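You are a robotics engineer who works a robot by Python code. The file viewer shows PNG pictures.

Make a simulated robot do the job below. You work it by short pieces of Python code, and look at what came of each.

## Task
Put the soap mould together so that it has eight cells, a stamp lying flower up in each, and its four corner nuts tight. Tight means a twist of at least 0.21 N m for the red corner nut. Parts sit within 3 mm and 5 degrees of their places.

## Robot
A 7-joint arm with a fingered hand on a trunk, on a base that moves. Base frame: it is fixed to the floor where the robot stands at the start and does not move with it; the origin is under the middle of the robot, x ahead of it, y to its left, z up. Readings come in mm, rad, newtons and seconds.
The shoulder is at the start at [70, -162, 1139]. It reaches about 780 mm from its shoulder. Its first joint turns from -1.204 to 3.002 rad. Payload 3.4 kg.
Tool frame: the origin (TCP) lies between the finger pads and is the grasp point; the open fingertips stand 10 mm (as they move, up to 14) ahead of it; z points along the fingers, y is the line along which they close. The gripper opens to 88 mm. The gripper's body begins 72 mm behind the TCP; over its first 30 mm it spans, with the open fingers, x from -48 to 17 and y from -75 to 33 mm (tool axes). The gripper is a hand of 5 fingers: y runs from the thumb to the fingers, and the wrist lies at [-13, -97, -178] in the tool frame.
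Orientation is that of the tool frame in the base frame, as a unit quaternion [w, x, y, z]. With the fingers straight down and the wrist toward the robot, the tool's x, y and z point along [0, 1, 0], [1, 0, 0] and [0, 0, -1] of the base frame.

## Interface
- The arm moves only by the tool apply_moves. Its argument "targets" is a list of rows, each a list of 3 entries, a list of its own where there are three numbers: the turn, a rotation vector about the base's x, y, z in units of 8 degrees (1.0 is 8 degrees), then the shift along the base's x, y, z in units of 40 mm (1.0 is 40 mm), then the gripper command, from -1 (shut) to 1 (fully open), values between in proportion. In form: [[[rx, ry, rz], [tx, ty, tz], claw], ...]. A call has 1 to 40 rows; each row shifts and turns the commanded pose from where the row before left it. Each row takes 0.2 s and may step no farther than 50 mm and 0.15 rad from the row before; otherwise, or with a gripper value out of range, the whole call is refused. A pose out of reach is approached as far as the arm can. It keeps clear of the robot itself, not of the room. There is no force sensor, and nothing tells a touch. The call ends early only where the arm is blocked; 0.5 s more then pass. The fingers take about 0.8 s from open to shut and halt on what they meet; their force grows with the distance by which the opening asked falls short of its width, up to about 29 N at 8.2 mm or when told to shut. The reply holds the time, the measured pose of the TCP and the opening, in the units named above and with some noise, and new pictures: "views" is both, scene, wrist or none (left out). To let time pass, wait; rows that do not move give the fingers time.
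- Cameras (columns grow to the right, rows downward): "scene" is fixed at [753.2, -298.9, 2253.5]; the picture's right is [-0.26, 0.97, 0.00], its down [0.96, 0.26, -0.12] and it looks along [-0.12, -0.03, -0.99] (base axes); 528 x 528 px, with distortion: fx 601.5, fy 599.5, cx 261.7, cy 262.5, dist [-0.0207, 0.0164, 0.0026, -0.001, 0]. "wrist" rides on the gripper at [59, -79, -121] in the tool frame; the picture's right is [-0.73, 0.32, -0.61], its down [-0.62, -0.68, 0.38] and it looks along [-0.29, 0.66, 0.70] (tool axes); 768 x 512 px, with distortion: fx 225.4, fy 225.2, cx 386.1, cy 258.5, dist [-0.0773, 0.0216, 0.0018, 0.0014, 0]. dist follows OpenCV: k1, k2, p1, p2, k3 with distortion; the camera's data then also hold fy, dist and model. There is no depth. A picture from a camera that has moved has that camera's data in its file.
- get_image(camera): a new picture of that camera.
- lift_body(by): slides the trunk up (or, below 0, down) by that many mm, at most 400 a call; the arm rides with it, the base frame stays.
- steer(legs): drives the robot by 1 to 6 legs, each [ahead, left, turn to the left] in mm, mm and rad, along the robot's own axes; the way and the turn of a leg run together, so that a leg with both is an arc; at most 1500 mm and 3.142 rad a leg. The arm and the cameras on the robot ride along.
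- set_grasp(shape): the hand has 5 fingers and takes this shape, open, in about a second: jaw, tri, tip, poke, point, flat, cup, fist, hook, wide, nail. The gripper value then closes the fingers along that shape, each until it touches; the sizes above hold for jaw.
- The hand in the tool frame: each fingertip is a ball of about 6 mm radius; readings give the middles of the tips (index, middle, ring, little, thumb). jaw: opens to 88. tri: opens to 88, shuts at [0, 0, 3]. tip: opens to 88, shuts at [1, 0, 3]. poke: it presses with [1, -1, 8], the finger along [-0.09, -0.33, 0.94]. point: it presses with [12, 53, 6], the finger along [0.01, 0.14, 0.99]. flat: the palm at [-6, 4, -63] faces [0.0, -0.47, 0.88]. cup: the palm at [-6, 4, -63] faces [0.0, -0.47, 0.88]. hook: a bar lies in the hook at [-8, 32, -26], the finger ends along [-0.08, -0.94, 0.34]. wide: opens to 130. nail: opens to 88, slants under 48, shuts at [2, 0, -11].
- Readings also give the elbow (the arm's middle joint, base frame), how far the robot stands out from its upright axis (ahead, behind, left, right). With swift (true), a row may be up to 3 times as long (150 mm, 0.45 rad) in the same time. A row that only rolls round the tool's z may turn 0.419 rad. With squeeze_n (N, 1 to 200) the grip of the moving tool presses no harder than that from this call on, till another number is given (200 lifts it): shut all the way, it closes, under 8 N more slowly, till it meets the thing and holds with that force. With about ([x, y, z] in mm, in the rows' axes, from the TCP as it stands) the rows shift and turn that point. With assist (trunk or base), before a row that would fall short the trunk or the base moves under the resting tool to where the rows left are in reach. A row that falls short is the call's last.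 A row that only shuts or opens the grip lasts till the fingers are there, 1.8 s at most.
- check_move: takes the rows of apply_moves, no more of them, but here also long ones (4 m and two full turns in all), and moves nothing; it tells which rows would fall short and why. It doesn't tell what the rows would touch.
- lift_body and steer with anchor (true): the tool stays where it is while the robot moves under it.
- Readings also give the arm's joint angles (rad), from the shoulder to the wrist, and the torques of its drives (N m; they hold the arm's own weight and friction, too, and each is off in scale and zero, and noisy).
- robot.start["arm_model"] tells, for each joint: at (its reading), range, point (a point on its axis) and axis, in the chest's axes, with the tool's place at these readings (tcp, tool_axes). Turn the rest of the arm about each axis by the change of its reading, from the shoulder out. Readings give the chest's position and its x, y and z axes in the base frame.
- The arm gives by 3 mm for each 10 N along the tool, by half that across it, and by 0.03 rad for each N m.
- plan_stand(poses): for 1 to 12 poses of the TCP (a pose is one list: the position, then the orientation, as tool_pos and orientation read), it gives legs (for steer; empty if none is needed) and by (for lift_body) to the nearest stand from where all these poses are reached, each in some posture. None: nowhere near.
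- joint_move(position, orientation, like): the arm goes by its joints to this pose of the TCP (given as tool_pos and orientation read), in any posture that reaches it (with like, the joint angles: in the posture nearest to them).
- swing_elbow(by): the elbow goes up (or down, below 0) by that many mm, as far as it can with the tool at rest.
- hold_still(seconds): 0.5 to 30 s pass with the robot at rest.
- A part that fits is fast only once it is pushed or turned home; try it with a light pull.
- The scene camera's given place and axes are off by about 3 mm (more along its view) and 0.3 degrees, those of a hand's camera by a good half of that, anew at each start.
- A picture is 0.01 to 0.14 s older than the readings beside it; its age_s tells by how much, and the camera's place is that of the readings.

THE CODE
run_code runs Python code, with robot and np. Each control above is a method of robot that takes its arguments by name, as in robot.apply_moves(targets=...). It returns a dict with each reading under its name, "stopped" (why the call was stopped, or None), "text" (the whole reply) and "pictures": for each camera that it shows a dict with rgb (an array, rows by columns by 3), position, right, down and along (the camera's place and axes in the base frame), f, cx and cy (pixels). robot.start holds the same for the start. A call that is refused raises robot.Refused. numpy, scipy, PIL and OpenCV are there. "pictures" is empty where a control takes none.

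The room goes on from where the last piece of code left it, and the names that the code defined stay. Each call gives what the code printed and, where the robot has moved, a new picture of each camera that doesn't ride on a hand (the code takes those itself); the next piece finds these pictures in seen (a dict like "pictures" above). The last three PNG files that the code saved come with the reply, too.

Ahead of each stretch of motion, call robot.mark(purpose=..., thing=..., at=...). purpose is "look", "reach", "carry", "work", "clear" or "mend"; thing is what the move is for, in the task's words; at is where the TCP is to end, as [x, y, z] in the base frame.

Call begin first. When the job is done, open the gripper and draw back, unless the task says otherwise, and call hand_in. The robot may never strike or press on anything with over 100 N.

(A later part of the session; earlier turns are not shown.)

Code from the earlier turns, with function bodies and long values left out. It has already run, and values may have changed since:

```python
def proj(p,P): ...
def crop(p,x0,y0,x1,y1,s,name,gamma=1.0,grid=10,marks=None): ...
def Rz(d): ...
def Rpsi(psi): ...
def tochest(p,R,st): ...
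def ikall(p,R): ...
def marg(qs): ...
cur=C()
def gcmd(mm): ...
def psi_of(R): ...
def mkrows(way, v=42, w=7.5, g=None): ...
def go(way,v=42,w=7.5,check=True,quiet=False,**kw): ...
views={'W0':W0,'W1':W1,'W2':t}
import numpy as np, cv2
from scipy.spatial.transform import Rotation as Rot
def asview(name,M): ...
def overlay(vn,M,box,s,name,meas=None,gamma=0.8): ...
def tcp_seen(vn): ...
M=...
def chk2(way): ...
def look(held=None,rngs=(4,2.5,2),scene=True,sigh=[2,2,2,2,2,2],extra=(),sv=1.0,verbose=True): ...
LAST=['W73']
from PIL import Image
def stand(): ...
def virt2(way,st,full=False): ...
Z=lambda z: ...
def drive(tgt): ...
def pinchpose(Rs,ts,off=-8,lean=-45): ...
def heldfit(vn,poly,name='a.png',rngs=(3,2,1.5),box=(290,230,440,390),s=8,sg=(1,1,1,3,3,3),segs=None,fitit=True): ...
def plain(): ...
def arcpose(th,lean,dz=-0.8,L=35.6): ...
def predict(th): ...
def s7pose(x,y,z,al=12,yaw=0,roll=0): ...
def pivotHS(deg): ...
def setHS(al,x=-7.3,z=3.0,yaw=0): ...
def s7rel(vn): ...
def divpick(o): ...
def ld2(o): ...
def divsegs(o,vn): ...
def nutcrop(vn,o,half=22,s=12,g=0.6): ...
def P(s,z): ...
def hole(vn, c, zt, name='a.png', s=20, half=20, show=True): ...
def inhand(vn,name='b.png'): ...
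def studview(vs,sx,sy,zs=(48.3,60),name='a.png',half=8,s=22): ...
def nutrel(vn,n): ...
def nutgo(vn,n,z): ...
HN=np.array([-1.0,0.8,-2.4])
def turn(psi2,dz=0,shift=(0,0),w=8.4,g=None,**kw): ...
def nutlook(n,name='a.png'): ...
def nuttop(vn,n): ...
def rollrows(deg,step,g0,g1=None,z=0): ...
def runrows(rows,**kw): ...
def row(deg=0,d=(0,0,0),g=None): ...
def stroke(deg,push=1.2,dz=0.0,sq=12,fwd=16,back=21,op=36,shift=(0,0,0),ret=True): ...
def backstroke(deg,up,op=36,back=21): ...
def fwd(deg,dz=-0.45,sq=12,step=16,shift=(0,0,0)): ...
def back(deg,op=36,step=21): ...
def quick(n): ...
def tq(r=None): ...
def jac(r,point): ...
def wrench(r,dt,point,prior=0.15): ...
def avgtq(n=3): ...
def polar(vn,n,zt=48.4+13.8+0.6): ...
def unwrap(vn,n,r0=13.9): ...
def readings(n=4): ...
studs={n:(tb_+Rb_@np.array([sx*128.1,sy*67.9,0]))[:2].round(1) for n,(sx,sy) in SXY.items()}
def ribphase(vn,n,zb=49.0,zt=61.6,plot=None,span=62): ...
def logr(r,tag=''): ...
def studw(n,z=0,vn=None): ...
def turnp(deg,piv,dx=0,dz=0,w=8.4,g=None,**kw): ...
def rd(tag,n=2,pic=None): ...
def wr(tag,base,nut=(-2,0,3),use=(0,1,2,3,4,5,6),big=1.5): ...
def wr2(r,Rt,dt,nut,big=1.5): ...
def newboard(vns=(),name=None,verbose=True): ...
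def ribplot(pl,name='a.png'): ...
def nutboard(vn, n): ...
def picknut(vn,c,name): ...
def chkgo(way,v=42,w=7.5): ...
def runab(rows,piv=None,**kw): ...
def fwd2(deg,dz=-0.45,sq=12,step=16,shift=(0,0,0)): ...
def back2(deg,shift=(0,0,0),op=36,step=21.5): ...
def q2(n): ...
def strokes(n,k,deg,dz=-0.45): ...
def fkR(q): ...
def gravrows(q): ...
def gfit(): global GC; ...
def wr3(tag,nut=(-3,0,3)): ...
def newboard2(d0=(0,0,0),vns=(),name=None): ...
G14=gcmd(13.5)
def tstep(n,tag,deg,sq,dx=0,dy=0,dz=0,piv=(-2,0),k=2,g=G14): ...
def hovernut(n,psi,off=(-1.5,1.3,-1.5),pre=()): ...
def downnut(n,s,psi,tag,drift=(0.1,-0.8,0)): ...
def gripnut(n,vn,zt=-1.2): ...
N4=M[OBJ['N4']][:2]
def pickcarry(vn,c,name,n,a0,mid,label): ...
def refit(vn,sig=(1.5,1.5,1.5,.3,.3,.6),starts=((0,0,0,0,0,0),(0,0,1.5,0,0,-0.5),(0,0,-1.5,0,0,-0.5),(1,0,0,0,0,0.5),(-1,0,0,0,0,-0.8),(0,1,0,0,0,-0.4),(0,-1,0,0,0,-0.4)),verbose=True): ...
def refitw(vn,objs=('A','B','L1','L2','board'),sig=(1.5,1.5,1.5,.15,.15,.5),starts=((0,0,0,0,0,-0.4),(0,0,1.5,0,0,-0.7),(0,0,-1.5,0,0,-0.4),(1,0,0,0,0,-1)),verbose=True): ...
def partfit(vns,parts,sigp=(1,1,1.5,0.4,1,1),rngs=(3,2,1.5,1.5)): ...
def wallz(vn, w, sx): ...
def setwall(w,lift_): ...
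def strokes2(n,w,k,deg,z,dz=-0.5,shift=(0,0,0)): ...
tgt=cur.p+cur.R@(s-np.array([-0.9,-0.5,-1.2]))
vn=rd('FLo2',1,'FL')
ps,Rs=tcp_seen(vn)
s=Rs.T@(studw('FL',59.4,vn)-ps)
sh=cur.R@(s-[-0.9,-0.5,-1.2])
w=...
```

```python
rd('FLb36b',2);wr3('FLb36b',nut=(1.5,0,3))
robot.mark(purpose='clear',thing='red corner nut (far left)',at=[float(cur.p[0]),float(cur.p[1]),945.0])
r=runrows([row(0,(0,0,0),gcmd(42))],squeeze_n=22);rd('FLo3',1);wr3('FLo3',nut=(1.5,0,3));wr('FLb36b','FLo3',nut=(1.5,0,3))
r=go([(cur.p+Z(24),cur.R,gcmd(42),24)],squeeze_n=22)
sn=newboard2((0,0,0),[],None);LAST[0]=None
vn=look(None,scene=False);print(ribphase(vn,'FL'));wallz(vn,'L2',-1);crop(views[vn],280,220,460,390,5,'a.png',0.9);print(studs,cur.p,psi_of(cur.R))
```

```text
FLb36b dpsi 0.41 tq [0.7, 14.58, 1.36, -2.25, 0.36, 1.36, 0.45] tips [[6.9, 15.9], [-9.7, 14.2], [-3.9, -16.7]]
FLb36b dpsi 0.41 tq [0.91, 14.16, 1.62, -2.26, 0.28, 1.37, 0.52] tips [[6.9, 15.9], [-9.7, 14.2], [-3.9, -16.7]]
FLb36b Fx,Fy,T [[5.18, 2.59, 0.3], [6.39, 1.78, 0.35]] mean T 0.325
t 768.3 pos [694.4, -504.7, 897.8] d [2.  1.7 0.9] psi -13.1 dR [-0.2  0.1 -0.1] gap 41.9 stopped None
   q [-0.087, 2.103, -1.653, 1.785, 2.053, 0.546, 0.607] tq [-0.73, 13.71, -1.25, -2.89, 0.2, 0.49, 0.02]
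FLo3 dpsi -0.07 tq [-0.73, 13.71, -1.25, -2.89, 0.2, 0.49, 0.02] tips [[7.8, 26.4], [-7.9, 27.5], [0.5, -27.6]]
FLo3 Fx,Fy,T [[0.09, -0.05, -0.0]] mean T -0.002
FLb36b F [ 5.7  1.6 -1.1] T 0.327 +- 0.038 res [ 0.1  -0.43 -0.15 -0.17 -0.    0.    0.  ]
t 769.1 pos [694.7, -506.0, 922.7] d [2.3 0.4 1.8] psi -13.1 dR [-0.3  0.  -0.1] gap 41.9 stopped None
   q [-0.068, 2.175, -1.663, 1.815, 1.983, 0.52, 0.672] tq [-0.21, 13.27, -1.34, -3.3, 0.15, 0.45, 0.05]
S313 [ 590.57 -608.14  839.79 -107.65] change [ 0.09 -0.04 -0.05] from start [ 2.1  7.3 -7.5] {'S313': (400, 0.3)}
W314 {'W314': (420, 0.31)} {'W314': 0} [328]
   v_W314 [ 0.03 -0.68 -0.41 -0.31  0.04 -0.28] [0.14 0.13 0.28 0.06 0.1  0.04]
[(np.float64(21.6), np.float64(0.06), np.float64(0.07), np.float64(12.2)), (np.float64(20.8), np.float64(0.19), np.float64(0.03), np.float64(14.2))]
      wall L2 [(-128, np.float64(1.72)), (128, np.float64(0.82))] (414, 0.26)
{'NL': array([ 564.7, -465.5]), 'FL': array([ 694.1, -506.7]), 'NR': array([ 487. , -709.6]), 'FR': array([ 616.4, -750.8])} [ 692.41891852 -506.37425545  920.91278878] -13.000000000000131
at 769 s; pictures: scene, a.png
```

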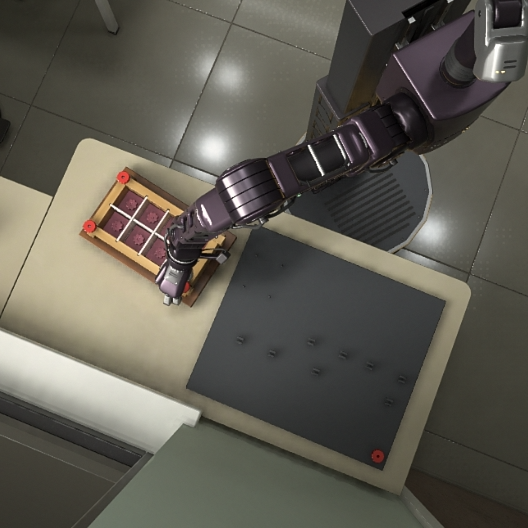

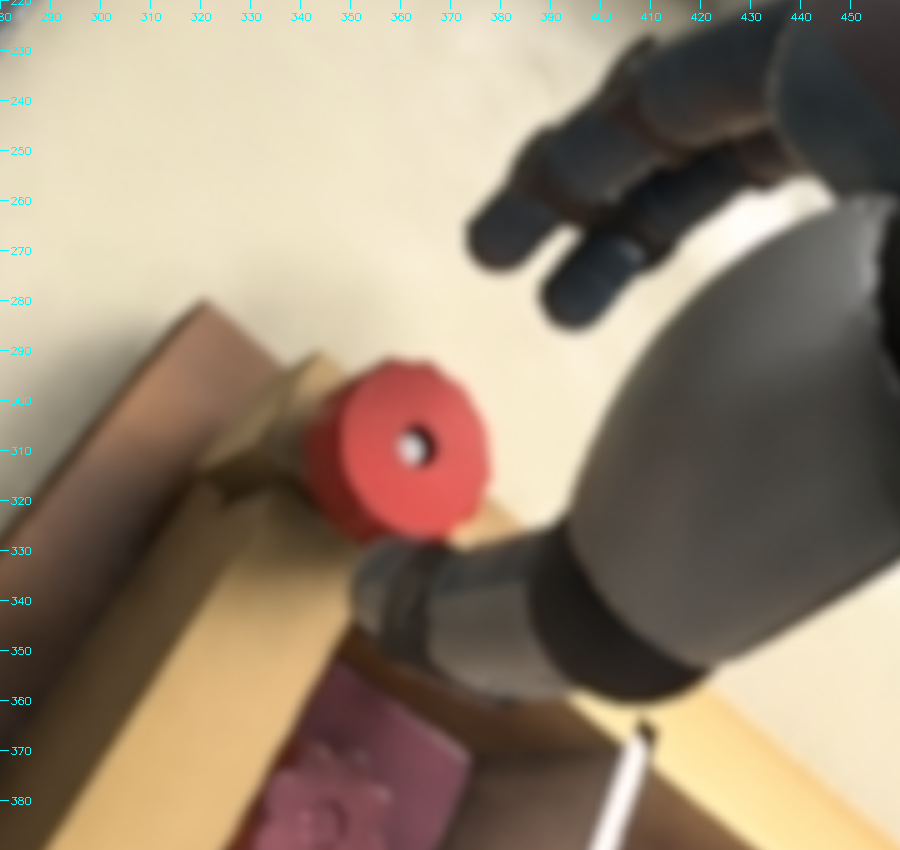

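```python
setwall('L2',0.3)
Vs=asview(sn,M)
from scipy.optimize import least_squares
def backp(V,uv,z):
    f=least_squares(lambda p:proj(V,np.array([[p[0],p[1],z]]))[0]-uv,[800,-100]);return f.x
im=views[sn]['rgb'][380:528,270:470];im=cv2.resize(np.clip(im,0,255).astype(np.uint8),None,fx=6,fy=6,interpolation=cv2.INTER_CUBIC)
for x in (960,980,1000,1020,1040):
    for y in range(-200,120,20):
        u=proj(Vs,np.array([[x,y,822.]]))[0];cv2.circle(im,(int((u[0]-270+.5)*6),int((u[1]-380+.5)*6)),2,(0,255,255),-1)
        if y==-200 or y==100: cv2.putText(im,'%d,%d'%(x,y),(int((u[0]-270)*6)+4,int((u[1]-380)*6)),0,0.45,(0,255,255),1)
Image.fromarray(im).save('a.png')
NL=studs['NL']
for a in (-10,0,10,20,30,45,60,80):
    hv=P(N4,866)
    print(a,chkgo([(np.array([720,-440,950.]),-8),(np.array([880,-90,920.]),a),(hv+[-10,-14,20],a),(hv,a,None,16),(hv-Z(28),a,None,14),(hv,a)],v=48)[:130])
```

```text
-10 would fall short: row 8, 9, 10, 11, 12, 13, 14 (row 8: joint 2, 5 at its end (1 is at the shoulder); short by 45.0 mm and 0.017 ra
0 would fall short: row 9, 10, 11, 12, 13, 14 (row 9: joint 2, 5 at its end (1 is at the shoulder); short by 45.0 mm and 0.017 rad; 
10 would fall short: row 10, 11, 12, 13, 14, 16, 17, 18 (row 10: joint 2, 5 at its end (1 is at the shoulder); short by 12.0 mm and 0
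20 would fall short: row 13, 14, 15, 16, 17, 18 (row 13: joint 1 at its end (1 is at the shoulder); short by 11.0 mm and 0.0 rad; ano
30 would fall short: row 13, 14, 15, 16, 17, 18 (row 13: joint 1 at its end (1 is at the shoulder); short by 17.0 mm and 0.0 rad; ano
45 would fall short: row 13, 14, 15, 16, 17, 18 (row 13: joint 1, 5 at its end (1 is at the shoulder); short by 31.0 mm and 0.0 rad; 
60 would fall short: row 15, 16, 17, 18, 19 (row 15: the arm is stretched; short by 5.0 mm and 0.0 rad; no clear posture reaches the 
80 would fall short: row 16, 17, 18, 19, 20, 21 (row 16: the arm is stretched; short by 12.0 mm and 0.0 rad; no clear posture reaches
at 769 s; pictures: scene, a.png
```

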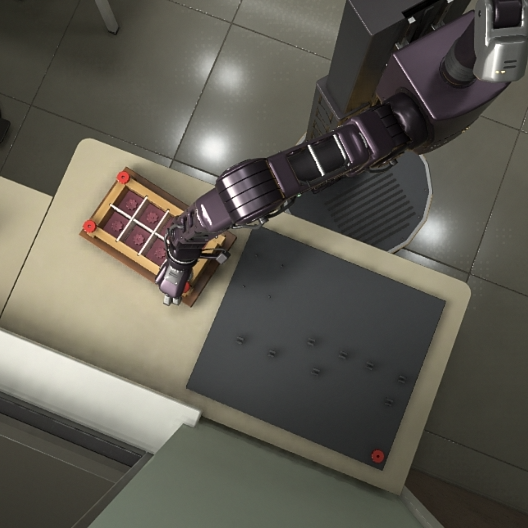

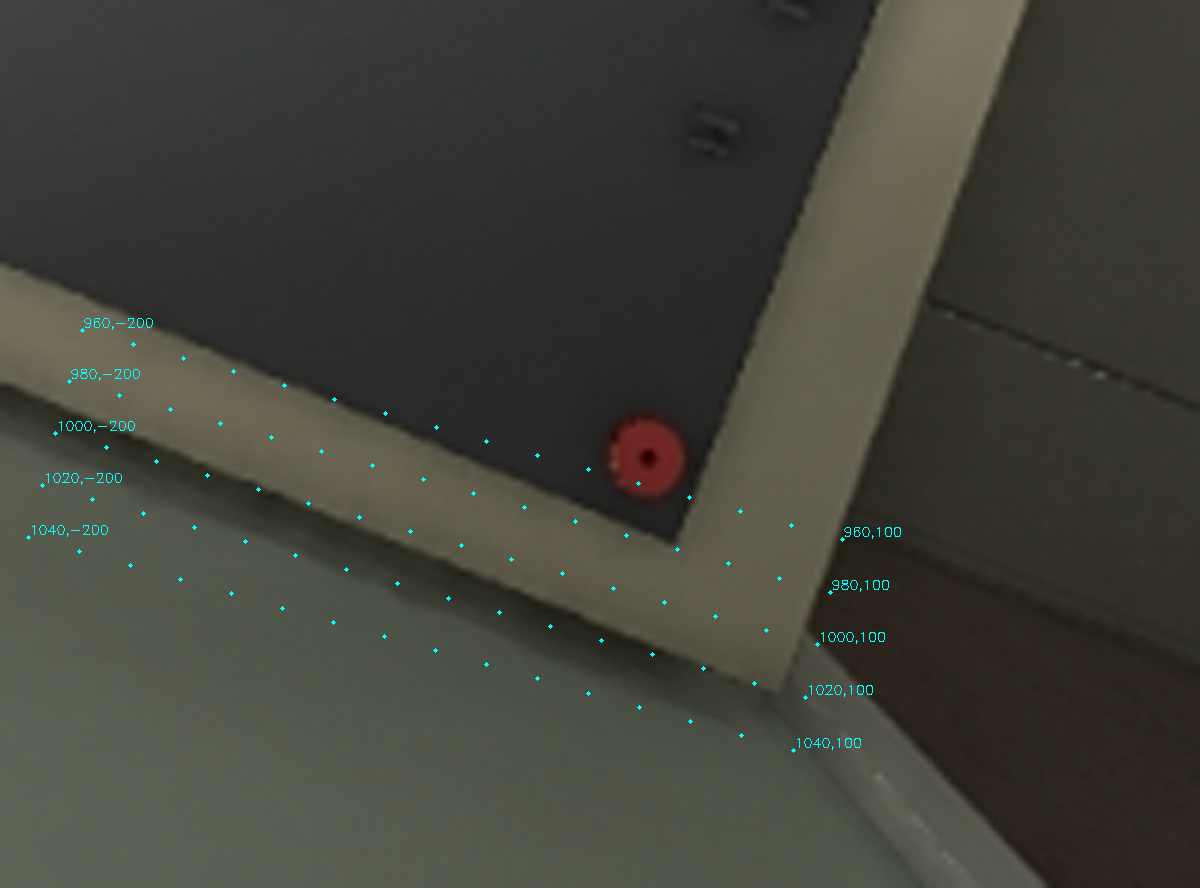

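```python
def virtgo(way,st,v=50,w=8.5):
    s0=stand();W=[]
    for it in way:
        pc,Rc=tochest(np.array(it[0],float),Rpsi(it[1]),st);W.append((Rz(s0[2])@pc+np.array([s0[0],s0[1],s0[3]]),Rz(s0[2])@Rc,None)+tuple(it[2:]))
    rows,_,_,_=mkrows(W,v,w)
    if len(rows)>40: return 'too long %d'%len(rows)
    return robot.check_move(targets=rows)['text'].split('\n')[0][:120]
s0=stand();print(s0)
hv=P(N4,866)
for st in ((s0[0],s0[1],s0[2],1150),(s0[0],s0[1],s0[2],1120),(s0[0],s0[1],s0[2],1090),(192,-70,s0[2],1181),(192,-70,s0[2],1150)):
    for a in (20,35,50,65):
        way=[(np.array([740,-400,950.]),-5),(np.array([880,-90,920.]),a),(hv+[-10,-14,20],a),(hv,a),(hv-Z(28),a,14),(hv,a),(np.array([890,-50,935.]),a),(P(NL,945),80),(P(NL,899),80)]
        print(np.round(st).tolist(),a,virtgo(way,st))
```

```text
(185.7, -129.1, np.float64(44.63341224069113), 1181.4)
[186.0, -129.0, 45.0, 1150.0] 20 would fall short: row 13, 14, 15, 16, 30, 31 (row 13: joint 1, 2 at its end (1 is at the shoulder); short by 25.0 mm and
[186.0, -129.0, 45.0, 1150.0] 35 would fall short: row 13, 14, 15, 16 (row 13: joint 1 at its end (1 is at the shoulder); short by 34.0 mm and 0.0 rad; a
[186.0, -129.0, 45.0, 1150.0] 50 would fall short: row 12, 13, 14, 15, 16, 30, 31 (row 12: joint 1, 5 at its end (1 is at the shoulder); short by 15.0 mm
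[186.0, -129.0, 45.0, 1150.0] 65 would fall short: row 15, 16, 18 (row 15: the arm is stretched; short by 9.0 mm and 0.0 rad; another posture of the arm 
[186.0, -129.0, 45.0, 1120.0] 20 would fall short: row 13, 14, 15, 16, 30, 31 (row 13: joint 1, 2 at its end (1 is at the shoulder); short by 6.0 mm and 
[186.0, -129.0, 45.0, 1120.0] 35 would fall short: row 13, 14, 15, 16, 30, 31 (row 13: joint 1 at its end (1 is at the shoulder); short by 14.0 mm and 0.
[186.0, -129.0, 45.0, 1120.0] 50 would fall short: row 13, 14, 15, 16 (row 13: joint 1 at its end (1 is at the shoulder); short by 26.0 mm and 0.0 rad; a
[186.0, -129.0, 45.0, 1120.0] 65 would fall short: row 15, 16, 18, 33 (row 15: the arm is stretched; short by 3.0 mm and 0.0 rad; another posture of the 
[186.0, -129.0, 45.0, 1090.0] 20 would fall short: row 15, 16, 17, 32 (row 15: joint 1, 2 at its end (1 is at the shoulder); short by 16.0 mm and 0.0 rad
[186.0, -129.0, 45.0, 1090.0] 35 would fall short: row 15, 16, 17, 31, 32 (row 15: joint 1, 2 at its end (1 is at the shoulder); short by 21.0 mm and 0.0
[186.0, -129.0, 45.0, 1090.0] 50 would fall short: row 14, 15, 16, 17, 31, 32 (row 14: joint 1 at its end (1 is at the shoulder); short by 10.0 mm and 0.
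[186.0, -129.0, 45.0, 1090.0] 65 would fall short: row 17, 34 (row 17: the arm is stretched; short by 25.0 mm and 0.0 rad; another posture of the arm rea
[192.0, -70.0, 45.0, 1181.0] 20 would fall short: row 12, 13, 14, 15, 30 (row 12: joint 1 at its end (1 is at the shoulder); short by 23.0 mm and 0.0 ra
[192.0, -70.0, 45.0, 1181.0] 35 would fall short: row 12, 13, 14, 15, 30 (row 12: joint 1 at its end (1 is at the shoulder); short by 35.0 mm and 0.0 ra
[192.0, -70.0, 45.0, 1181.0] 50 every row is in reach
[192.0, -70.0, 45.0, 1181.0] 65 would fall short: row 15, 16 (row 15: the arm is stretched; short by 21.0 mm and 0.0 rad; another posture of the arm rea
[192.0, -70.0, 45.0, 1150.0] 20 would fall short: row 13, 14, 15 (row 13: joint 1 at its end (1 is at the shoulder); short by 24.0 mm and 0.0 rad; anoth
[192.0, -70.0, 45.0, 1150.0] 35 would fall short: row 12, 13, 14, 15 (row 12: joint 1 at its end (1 is at the shoulder); short by 6.0 mm and 0.0 rad; an
[192.0, -70.0, 45.0, 1150.0] 50 every row is in reach
[192.0, -70.0, 45.0, 1150.0] 65 would fall short: row 15, 17 (row 15: the arm is stretched; short by 10.0 mm and 0.0 rad; another posture of the arm rea
at 769 s; pictures: scene
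```

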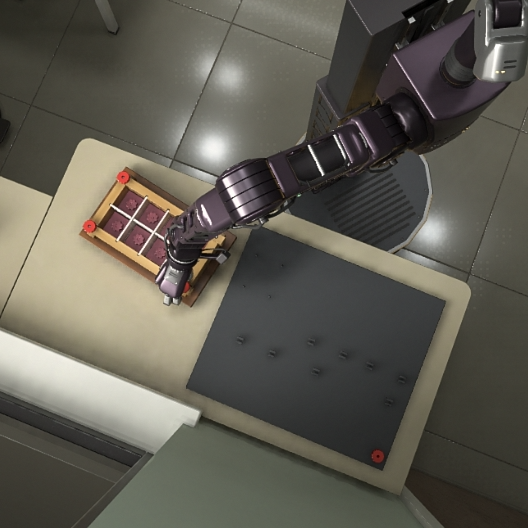

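```python
def startof(st):
    Q=Rz(st[2]-s0[2]);p=Q@(P(cur.p,950)-[s0[0],s0[1],0])+[st[0],st[1],st[3]-s0[3]];return p,psi_of(cur.R)+st[2]-s0[2]
for st in ((186,-129,60,1181),(186,-129,70,1181),(192,-70,55,1181),(192,-70,65,1181),(197,-30,45,1181),(197,-30,55,1181)):
    p0,a0=startof(st);ok=[]
    for a in (25,35,45,55,65):
        way=[(p0,a0),((p0+hv)/2+Z(25),a),(hv+[-10,-14,20],a),(hv,a),(hv-Z(32),a,16),(hv,a),(np.array([890,-50,935.]),a),(P(NL,945),60),(P(NL,899),60)]
        t=virtgo(way,st);ok.append(a if 'every' in t else t[18:34])
    print(st,p0.round(),round(a0),ok)
```

```text
(186, -129, 60, 1181) [ 775. -359.  950.] 2 ['row 11, 12, 13, ', 'row 25, 26, 27, ', 'row 26, 27, 28, ', 'row 15, 27, 28, ', 'row 14, 15, 16, ']
(186, -129, 70, 1181) [ 805. -253.  950.] 12 ['row 9, 10, 11, 2', 'row 22, 23, 24, ', 'row 22, 23, 24, ', 'row 24, 25, 26, ', 'row 12, 13, 14, ']
(192, -70, 55, 1181) [ 758. -350.  950.] -3 [25, 'row 26, 27, 28 (', 'row 27, 28, 29 (', 'row 29, 30 (row ', 'row 15, 16, 29, ']
(192, -70, 65, 1181) [ 798. -247.  950.] 7 ['row 22, 23, 24, ', 'row 22, 23, 24, ', 'row 23, 24, 25, ', 'row 24, 25, 26, ', 'row 14, 25, 26, ']
(197, -30, 45, 1181) [ 706. -404.  950.] -13 [25, 35, 45, 55, 'row 17, 18, 19 (']
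(197, -30, 55, 1181) [ 763. -310.  950.] -3 ['row 25, 26, 27 (', 'row 26, 27, 28 (', 'row 28, 29 (row ', 'row 29, 30 (row ', 'row 16, 30, 31 (']
at 769 s; pictures: scene
```

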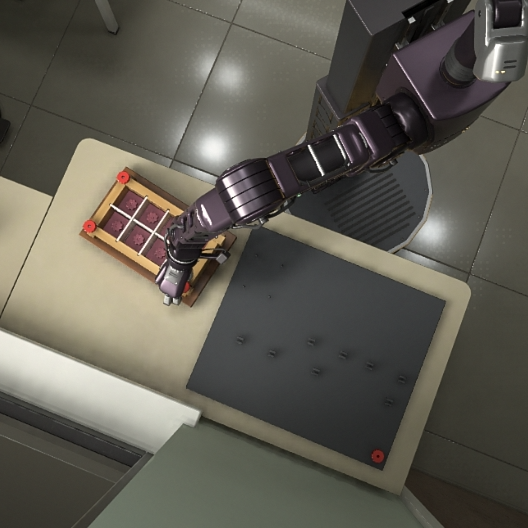

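```python
for st in ((196,-30,45,1181),(196,-30,38,1181)):
    p0,a0=startof(st)
    for a0_,a1 in ((50,-110),(60,-110),(70,-110),(80,-110),(60,-125),(60,-140)):
        way=[(p0,a0),(P(N4,890),40),(P(N4,836),40),(P(N4,930),40),(P(NL,945),a0_),(P(NL,897),a0_),(P(NL,897),a1),(P(NL,897),a0_),(P(NL,897),a1)]
        print(st,a0_,a1,virt2(way,st)[:110])
```

```text
(196, -30, 45, 1181) 50 -110 would fall short: row 2, 3, 4, 7, 8, 9 (row 2: joint 1, 5 at its end (1 is at the shoulder); short by 34.0 mm 
(196, -30, 45, 1181) 60 -110 would fall short: row 2, 3, 4, 7, 8, 9, 10 (row 2: joint 1, 5 at its end (1 is at the shoulder); short by 34.0
(196, -30, 45, 1181) 70 -110 would fall short: row 2, 3, 4, 7, 8, 9, 10, 11 (row 2: joint 1, 5 at its end (1 is at the shoulder); short by 
(196, -30, 45, 1181) 80 -110 would fall short: row 2, 3, 4, 7, 8, 10 (row 2: joint 1, 5 at its end (1 is at the shoulder); short by 34.0 mm
(196, -30, 45, 1181) 60 -125 would fall short: row 2, 3, 4, 7, 8, 10 (row 2: joint 1, 5 at its end (1 is at the shoulder); short by 34.0 mm
(196, -30, 45, 1181) 60 -140 would fall short: row 2, 3, 4, 7, 8, 10, 11 (row 2: joint 1, 5 at its end (1 is at the shoulder); short by 34.
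(196, -30, 38, 1181) 50 -110 would fall short: row 2, 3, 4 (row 2: joint 1 at its end (1 is at the shoulder); short by 66.0 mm and 0.122 ra
(196, -30, 38, 1181) 60 -110 would fall short: row 2, 3, 4 (row 2: joint 1 at its end (1 is at the shoulder); short by 66.0 mm and 0.122 ra
(196, -30, 38, 1181) 70 -110 would fall short: row 2, 3, 4 (row 2: joint 1 at its end (1 is at the shoulder); short by 66.0 mm and 0.122 ra
(196, -30, 38, 1181) 80 -110 would fall short: row 2, 3, 4 (row 2: joint 1 at its end (1 is at the shoulder); short by 66.0 mm and 0.122 ra
(196, -30, 38, 1181) 60 -125 would fall short: row 2, 3, 4 (row 2: joint 1 at its end (1 is at the shoulder); short by 66.0 mm and 0.122 ra
(196, -30, 38, 1181) 60 -140 would fall short: row 2, 3, 4 (row 2: joint 1 at its end (1 is at the shoulder); short by 66.0 mm and 0.122 ra
at 769 s; pictures: scene
```

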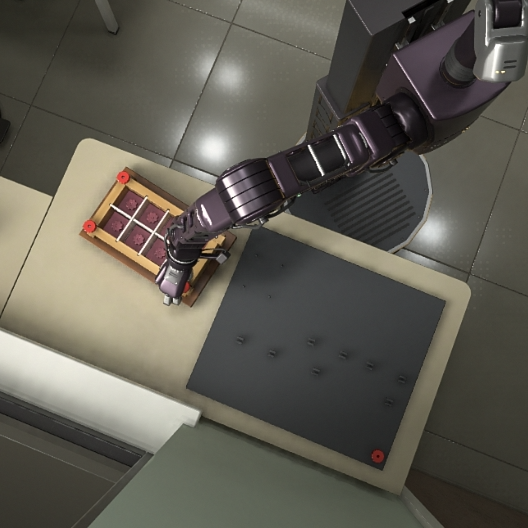

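```python
print(cur.r['joint angles'],cur.r['elbow'])
for st in (s0,(196,-30,45,1181),(192,-70,45,1181)):
  for a in (20,40,55):
    qs,el=ikall(*tochest(P(N4,838),Rpsi(a),st))
    if len(qs)==0: print(st,a,'none');continue
    m=marg(qs);out=[]
    for lo,hi in ((-1.2,-0.6),(-0.6,0.0),(0,0.6),(0.6,1.2),(1.2,2),(2,3)):
        k=(qs[:,0]>=lo)&(qs[:,0]<hi)
        if k.any(): i=np.where(k)[0][m[k].argmax()];out.append('%.2f %s'%(m[i],qs[i].round(1).tolist()))
    print(np.round(st).tolist(),a);[print('     ',o) for o in out]
```

```text
[-0.068, 2.175, -1.663, 1.815, 1.983, 0.52, 0.672] [545.3, -380.0, 1333.4]
[186.0, -129.0, 45.0, 1181.0] 20
      0.53 [1.2, 0.7, -1.4, 0.6, 1.2, -0.7, 0.4]
      0.53 [1.2, 0.7, -1.4, 0.6, 1.2, -0.7, 0.4]
(185.7, -129.1, np.float64(44.63341224069113), 1181.4) 40 none
(185.7, -129.1, np.float64(44.63341224069113), 1181.4) 55 none
[196, -30, 45, 1181] 20
      0.81 [1.2, 1.1, -1.5, 1.0, 1.2, -0.6, 0.6]
      0.86 [1.2, 1.1, -1.7, 1.0, 1.3, -0.6, 0.6]
[196, -30, 45, 1181] 40
      0.75 [1.0, 1.0, -1.2, 0.8, 1.6, -0.7, -0.3]
      0.75 [1.3, 1.0, -1.8, 0.8, 2.0, -0.5, -0.4]
[196, -30, 45, 1181] 55
      0.42 [1.1, 0.9, -1.1, 0.5, -1.2, 0.8, 2.2]
      0.42 [1.3, 0.9, -2.1, 0.5, -0.3, 0.7, 2.0]
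[192, -70, 45, 1181] 20
      0.77 [1.2, 0.9, -1.5, 0.9, 1.2, -0.6, 0.6]
      0.82 [1.3, 0.9, -1.7, 0.9, 1.3, -0.6, 0.6]
[192, -70, 45, 1181] 40
      0.64 [1.1, 0.9, -1.3, 0.7, 1.6, -0.7, -0.3]
      0.64 [1.3, 0.9, -1.9, 0.7, 2.2, -0.5, -0.4]
(192, -70, 45, 1181) 55 none
at 769 s; pictures: none, as the robot has not moved
```

```python
def fkw(q):
    r=dict(cur.r);r['joint angles']=list(q);return jac(r,np.zeros(3))[1]
q0=np.array(cur.r['joint angles'])
def iknear(p,R,qn):
    Rc=np.array(cur.r['chest axes'],float).T
    def f(q): return np.r_[(fkw(q)-p),200*Rot.from_matrix(Rc@fkR(q)@R.T).as_rotvec(),2*(q-qn)]
    return least_squares(f,qn).x
pa=np.array([705,-480,990.]);qa=iknear(pa,Rpsi(-8),q0);print(qa.round(2))
for pb,a in ((np.array([905,-40,960.]),20),(np.array([860,-100,980.]),20)):
    qb=iknear(pb,Rpsi(a),np.array([1.3,0.9,-1.5,1.0,1.2,-0.7,0.4]));print(qb.round(2),fkw(qb).round())
    for f in np.linspace(0,1,9):
        q=qa+(qb-qa)*f;Rt=np.array(cur.r['chest axes'],float).T@fkR(q);print('   ',fkw(q).round(),Rt[:,2].round(2))
```

```text
[-0.11  2.37 -1.62  1.88  1.69  0.52  0.94]
[ 1.4   1.15 -1.47  1.33  1.09 -0.99  0.75] [905. -40. 960.]
    [ 705. -480.  990.] [ 0. -0. -1.]
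    [ 706. -466.  931.] [-0.07  0.06 -1.  ]
    [ 718. -433.  879.] [-0.14  0.1  -0.99]
    [ 740. -384.  839.] [-0.18  0.12 -0.98]
    [ 771. -322.  817.] [-0.2   0.12 -0.97]
    [ 808. -252.  816.] [-0.19  0.1  -0.98]
    [ 846. -178.  840.] [-0.15  0.07 -0.99]
    [ 880. -106.  888.] [-0.09  0.04 -1.  ]
    [905. -40. 960.] [-0. -0. -1.]
[ 1.39  1.41 -1.44  1.66  1.08 -1.04  0.81] [ 860. -100.  980.]
    [ 705. -480.  990.] [ 0. -0. -1.]
    [ 700. -459.  938.] [-0.08  0.07 -0.99]
    [ 704. -424.  894.] [-0.15  0.12 -0.98]
    [ 719. -377.  863.] [-0.2   0.14 -0.97]
    [ 741. -322.  848.] [-0.23  0.14 -0.96]
    [ 770. -264.  851.] [-0.22  0.11 -0.97]
    [ 802. -205.  874.] [-0.18  0.08 -0.98]
    [ 834. -149.  917.] [-0.1   0.04 -0.99]
    [ 860. -100.  980.] [-0. -0. -1.]
at 769 s; pictures: none, as the robot has not moved
```

```python
hv=P(N4,866)
for via in ([(720,-440,950,-10),(780,-200,940,0)],[(700,-440,950,-10),(700,-200,940,0)],[(690,-440,950,-10),(640,-200,940,10),(760,-60,930,15)],[(720,-440,950,-10),(850,-300,930,0)],[(720,-440,950,0),(760,-250,950,40),(860,-90,920,30)],[(720,-440,950,-20),(800,-250,950,-30),(880,-90,920,-10)],[(720,-440,980,-10),(780,-250,1050,0),(880,-90,980,10)]):
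    out=[]
    for a in (0,10,20,30):
        way=[(np.array(v[:3],float),v[3]) for v in via]+[(hv+[-14,-14,20],a),(hv,a),(hv-Z(29),a,None,15)]
        t=chkgo(way,v=48,w=8.4);out.append(a if 'every' in t else t[18:40])
    print(via,out)
```

```text
[(720, -440, 950, -10), (780, -200, 940, 0)] ['row 8, 9, 10, 11, 12, ', 'row 8, 9, 10, 11, 12, ', 'row 8, 10, 14, 15, 16,', 'row 8, 14, 15, 16, 17 ']
[(700, -440, 950, -10), (700, -200, 940, 0)] ['row 8, 9, 10, 11, 12, ', 'row 8, 9, 10, 11, 12, ', 'row 8, 9, 11, 17, 18 (', 'row 8, 15, 16, 17, 18 ']
[(690, -440, 950, -10), (640, -200, 940, 10), (760, -60, 930, 15)] ['row 7, 8, 10, 11, 12, ', 'row 7, 8, 10, 11, 12, ', 'row 7, 8, 10, 11, 12, ', 'row 7, 8, 10, 11, 12, ']
[(720, -440, 950, -10), (850, -300, 930, 0)] ['row 11, 12, 13, 14, 15', 'row 12, 13, 14, 15, 16', 'row 13, 14, 15, 16, 17', 'row 13, 14, 15, 16, 17']
[(720, -440, 950, 0), (760, -250, 950, 40), (860, -90, 920, 30)] [0, 10, 20, 30]
[(720, -440, 950, -20), (800, -250, 950, -30), (880, -90, 920, -10)] ['row 5, 6, 7, 8, 9, 10,', 'row 5, 6, 7, 8, 9, 10,', 'row 5, 6, 7, 8, 9, 10,', 'row 5, 6, 7, 8, 9, 10,']
[(720, -440, 980, -10), (780, -250, 1050, 0), (880, -90, 980, 10)] ['row 6, 7, 13, 14, 15 (', 'row 6, 7, 13, 14, 15, ', 'row 6, 7, 15, 16, 17, ', 'row 6, 7, 15, 16, 17, ']
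at 769 s; pictures: scene
```

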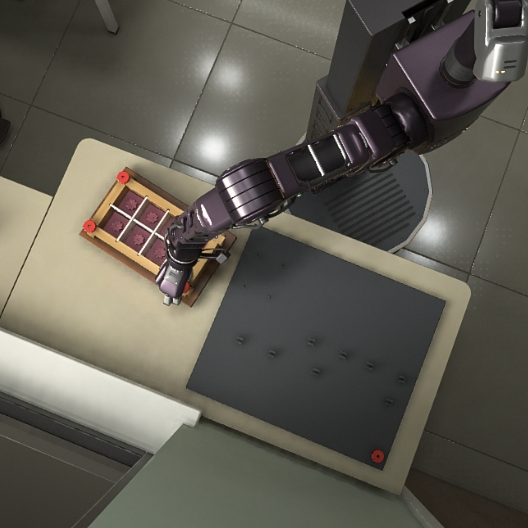

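```python
a=20;HN[:]=[-1.0,0.2,-1.9]
hv=P(N4,866)+np.array([-2.5,-1.0,0])-Rpsi(a)@(HN*[1,1,0])
way=[(np.array([720,-440,950.]),0),(np.array([760,-250,950.]),40),(np.array([860,-90,920.]),30),(hv+[-14,-14,20],a),(hv,a)]
ck=chkgo(way+[(hv-Z(29),a,None,15)],v=48,w=8.4);print(ck)
if 'every' in ck:
    robot.mark(purpose='reach',thing='red corner nut (fourth)',at=[float(N4[0]),float(N4[1]),840.0])
    r=go(way,v=48,w=8.4,squeeze_n=15);print(r['elbow'])
    LAST[0]=None
    try: vn=look(None,scene=False)
    except Exception as e: print(e);vn=plain()
    c=hole(vn,N4,842.6);ps,Rs=tcp_seen(vn);print(c.round(2),(Rs.T@(c-ps)).round(2),(cur.p-ps).round(2))
    crop(views[vn],200,120,560,420,3,'b.png',0.8)
```

```text
every row is in reach
t 773.2 pos [947.6, 17.9, 867.4] d [3.5 1.6 1.4] psi 19.8 dR [-0.3  0.  -0.2] gap 41.3 stopped None
   q [1.031, 0.663, -0.682, 0.681, 0.7, -0.935, 0.335] tq [12.67, 4.06, 1.92, 2.29, -0.1, 0.59, 0.06]
[632.6, -159.3, 1067.4]
W315 {'W315': (13, 0.25)} {'W315': 0} [11]
   v_W315 [-0.81  1.51 -0.88  0.05  0.01 -0.03] [0.57 0.3  0.83 0.15 0.15 0.15]
[947.3   16.34 842.6 ] [-2.38 -1.44 23.48] [-3.84 -2.93 -0.06]
at 773 s; pictures: scene, a.png, b.png
```

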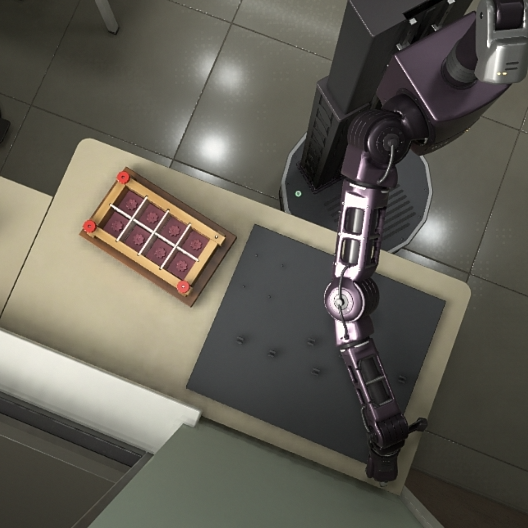

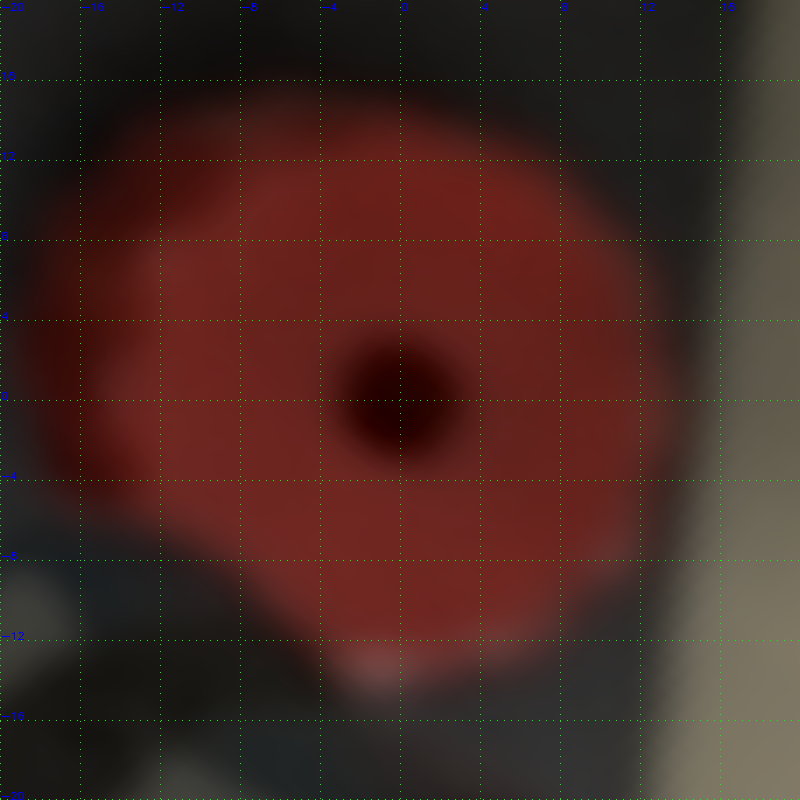

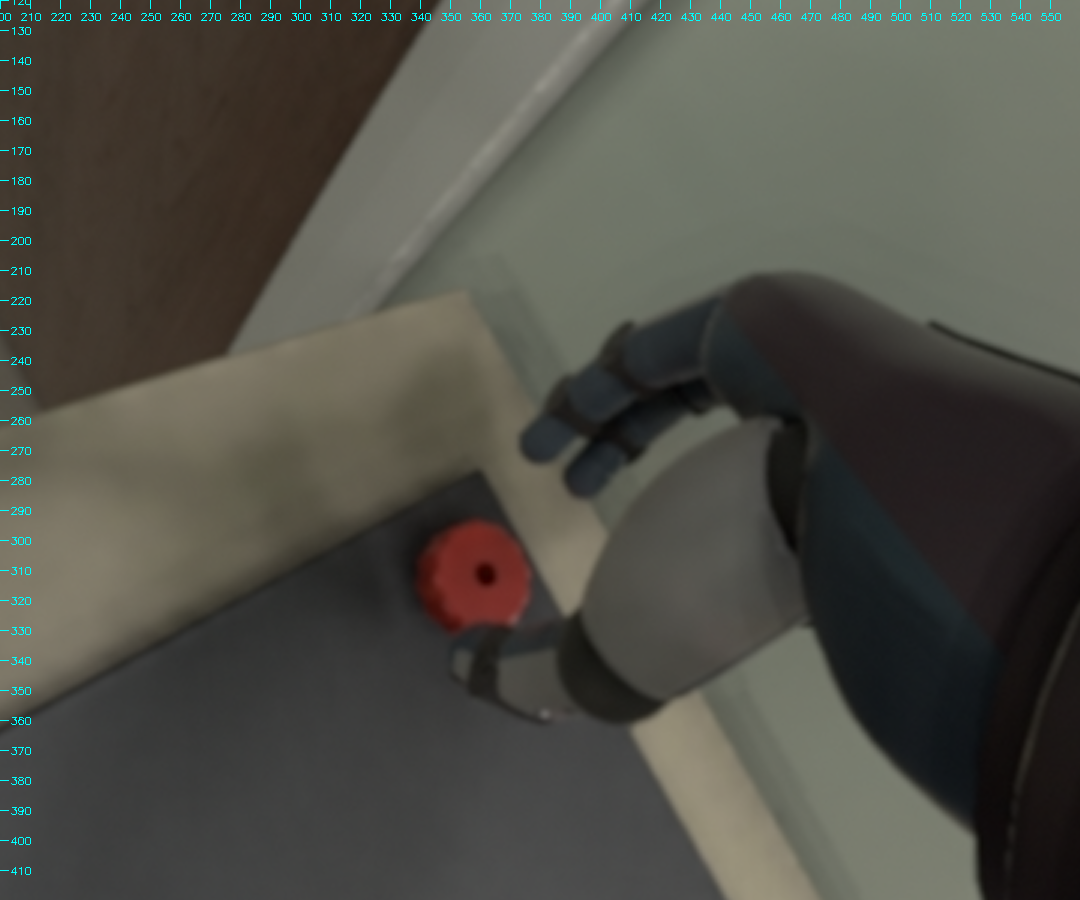

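```python
for a0_,a1 in ((80,-100),(100,-100),(120,-100),(130,-60),(100,-120),(120,-120),(130,-90)):
    way=[(cur.p-Z(27),20),(np.array([920,-20,920.]),22),(np.array([760,-220,945.]),(20+a0_)/2),(P(NL,945),a0_),(P(NL,897),a0_),(P(NL,897),a1),(P(NL,897),a0_),(P(NL,897),a1)]
    print(a0_,a1,chk2(way)[:140])
```

```text
80 -100 would fall short: row 6 (row 6: joint 2, 5 at its end (1 is at the shoulder); short by 2.0 mm and 0.681 rad; another posture of the arm reac
100 -100 would fall short: row 6 (row 6: joint 2, 5 at its end (1 is at the shoulder); short by 1.0 mm and 0.541 rad; another posture of the arm reac
120 -100 would fall short: row 6, 7 (row 6: joint 2, 5 at its end (1 is at the shoulder); short by 2.0 mm and 0.349 rad; another posture of the arm r
130 -60 would fall short: row 7 (row 7: joint 2, 5 at its end (1 is at the shoulder); short by 1.0 mm and 1.588 rad; another posture of the arm reac
100 -120 would fall short: row 6 (row 6: joint 2, 5 at its end (1 is at the shoulder); short by 2.0 mm and 0.698 rad; another posture of the arm reac
120 -120 would fall short: row 6 (row 6: joint 2, 5 at its end (1 is at the shoulder); short by 2.0 mm and 0.506 rad; another posture of the arm reac
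130 -90 would fall short: row 6, 7 (row 6: joint 2, 5 at its end (1 is at the shoulder); short by 2.0 mm and 0.157 rad; another posture of the arm r
at 773 s; pictures: scene
```

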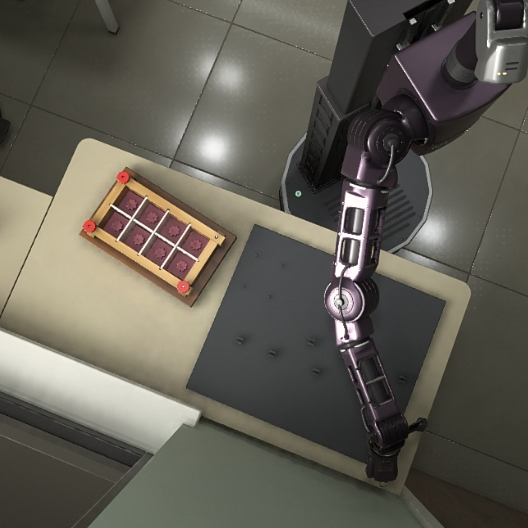

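```python
for aa in (-40,-20,0,20,40,60):
    out=[]
    for a0_,a1 in ((80,-100),(100,-100),(110,-80)):
        way=[(cur.p-Z(27),20),(np.array([920,-20,920.]),22),(np.array([760,-220,945.]),(20+aa)/2),(P(NL,945),aa),(P(NL,897),aa),(P(NL,897),a1),(P(NL,897),a0_),(P(NL,897),a1),(P(NL,897),a0_)]
        t=chk2(way);out.append('ok' if 'every' in t else t[18:62])
    way=[(cur.p-Z(27),20),(np.array([920,-20,920.]),22),(np.array([760,-220,945.]),(20+aa)/2),(P(NL,945),aa),(P(NL,900),aa),(P(NL,900),-100)]
    print(aa,out,'|',chkgo(way,v=50,w=8.5)[:90])
```

```text
-40 ['row 8, 9, 12 (row 8: joint 1, 7 at its end (', 'row 8, 9, 12 (row 8: joint 1, 7 at its end (', 'row 8, 9, 12 (row 8: joint 1, 7 at its end ('] | every row is in reach
-20 ['row 8, 9, 12 (row 8: joint 1, 7 at its end (', 'row 8, 9, 12 (row 8: joint 1, 7 at its end (', 'row 8, 9, 12 (row 8: joint 1, 7 at its end ('] | every row is in reach
0 ['row 8, 9, 12 (row 8: joint 1, 7 at its end (', 'row 8, 9, 12 (row 8: joint 1, 7 at its end (', 'row 8, 9, 12 (row 8: joint 1, 7 at its end ('] | every row is in reach
20 ['ok', 'ok', 'ok'] | every row is in reach
40 ['ok', 'ok', 'ok'] | every row is in reach
60 ['ok', 'ok', 'ok'] | every row is in reach
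at 773 s; pictures: scene
```

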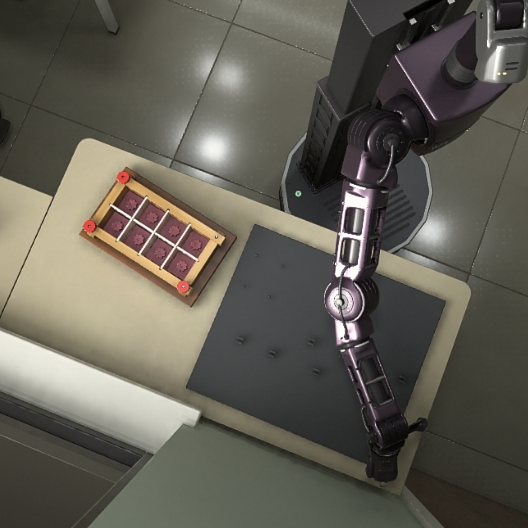

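```python
vn=pickcarry(vn,c,'N4','NL',50,[(np.array([920,-20,920.]),22),(np.array([760,-220,945.]),35)],'fourth')
print(cur.r['joint angles'],cur.r['elbow'])
```

```text
every row is in reach
t 774.9 pos [946.2, 16.3, 841.0] d [3.  1.6 1.1] psi 19.9 dR [-0.4  0.  -0. ] gap 36.5 stopped None
   q [1.0, 0.639, -0.681, 0.628, 0.695, -0.864, 0.325] tq [12.57, 5.28, 2.0, 1.94, 0.02, 0.53, 0.0]
t 776.0 pos [946.4, 16.3, 841.1] d [3.2 1.6 1.2] psi 19.8 dR [-0.4  0.  -0.2] gap 22.5 stopped None
   q [1.0, 0.639, -0.681, 0.627, 0.696, -0.864, 0.323] tq [12.39, 4.74, 1.96, 2.05, -0.04, 0.57, 0.03]
[[7.3, 15.9, 3.5], [-7.0, 17.6, 2.9], [-21.0, -5.7, -48.7], [-30.1, -6.8, -53.9], [-0.1, -17.5, 2.4]]
t 781.1 pos [565.3, -465.6, 933.3] d [ 3.7 -0.6  1.3] psi 49.9 dR [-0.1 -0.1 -0.1] gap 21.4 stopped None
   q [0.45, 2.295, -2.112, 1.833, 0.777, 0.845, 0.471] tq [-4.77, 10.89, -0.03, -2.59, 0.24, 0.49, 0.01]
W316 {'W316': (415, 0.55)} {'W316': 0} [255, 255, 254, 258, 254]
   v_W316 [ 0.77  1.15  1.12 -0.11 -0.16 -0.22] [0.23 0.19 0.35 0.1  0.08 0.07]
[-1.24  0.57 -1.9 ]
   nut bottom rel [-0.2   0.93 82.41] tilt [0.03 0.25]
[0.45, 2.295, -2.112, 1.833, 0.777, 0.845, 0.471] [452.6, -437.8, 1343.6]
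at 781 s; pictures: scene, b.png, a.png
```

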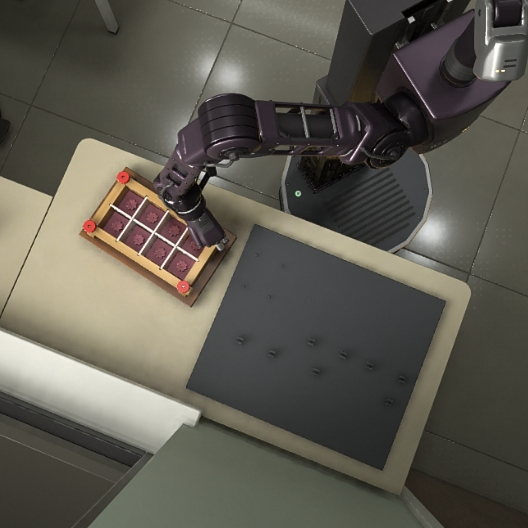

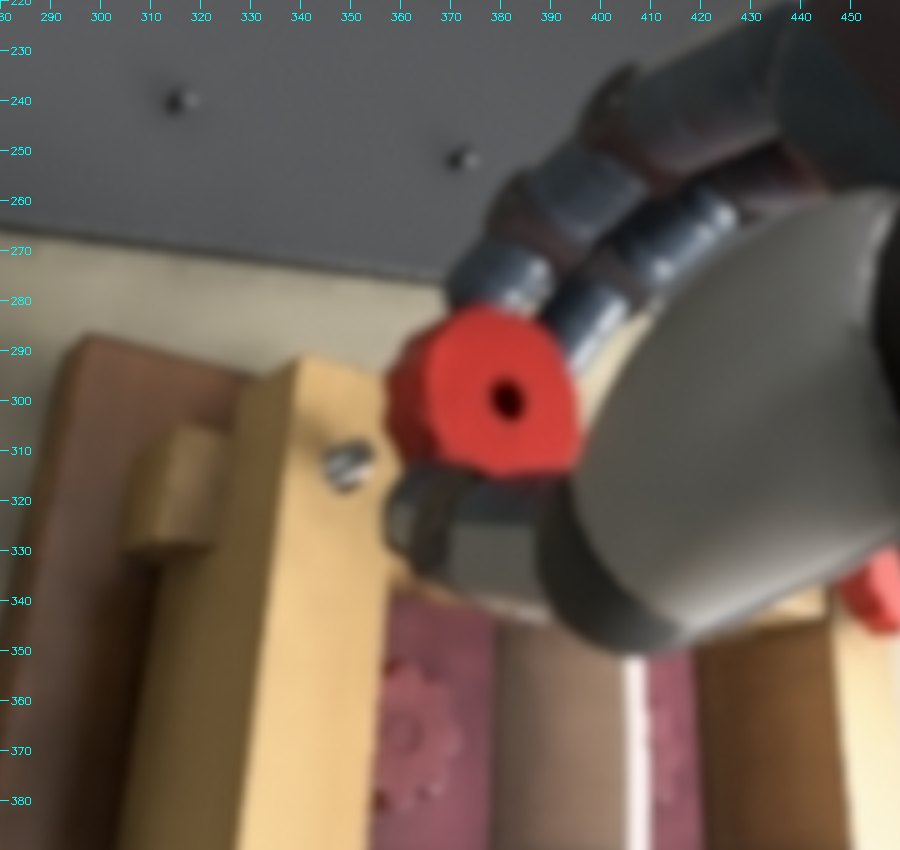

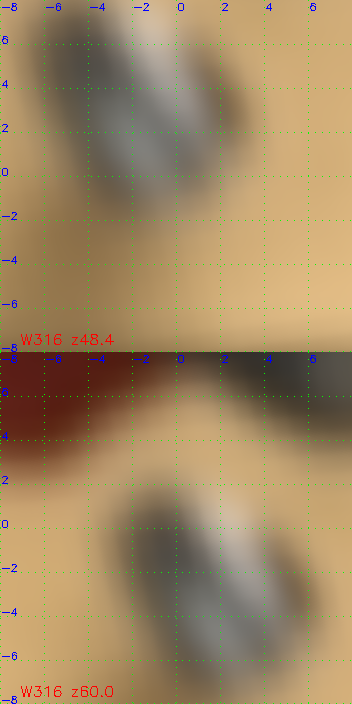

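```python
HN[:]=[-0.95,0.2,-1.9]
M['b_L2'][:]=[0.46,67.78,1.3,0.12,-0.4,0.15]
wallz(vn,'L1',-1);print(M['b_L1'].round(2),M['v_'+vn].round(2))
t=nutgo(vn,'NL',62.8)
r=go([(t+Z(6),50,-1,16),(t,50,-1,6)],squeeze_n=12)
vn=look(None,scene=False);print(inhand(vn,None).round(2));e=nutrel(vn,'NL');crop(views[vn],280,220,460,390,5,'b.png',0.9)
overlay(vn,M,(180,200,600,512),3,'a.png',1)
```

```text
wall L1 [(-128, np.float64(5.91)), (128, np.float64(1.44))] (415, 0.34)
[  0.06 -67.85   3.68 179.84   0.22  -1.  ] [ 2.03  1.12  1.31 -0.09  0.11 -0.44]
   nut bottom rel [-0.46  1.74 82.57] tilt [ 0.09 -0.01]
t 781.8 pos [562.9, -465.0, 912.0] d [ 3.1 -0.1 -0.2] psi 49.9 dR [-0.  -0.1 -0.1] gap 21.1 stopped None
   q [0.506, 2.251, -2.154, 1.822, 0.798, 0.813, 0.429] tq [-4.71, 11.45, 0.06, -2.09, 0.25, 0.49, -0.02]
W317 {'W317': (403, 0.32)} {'W317': 0} [269, 268]
   v_W317 [ 0.9  -0.61  0.84  0.08  0.12 -0.35] [0.22 0.15 0.32 0.1  0.07 0.07]
[-1.14  0.57 -1.9 ]
   nut bottom rel [-0.61 -0.57 63.22] tilt [-0.06 -0.01]
at 782 s; pictures: scene, b.png, a.png
```

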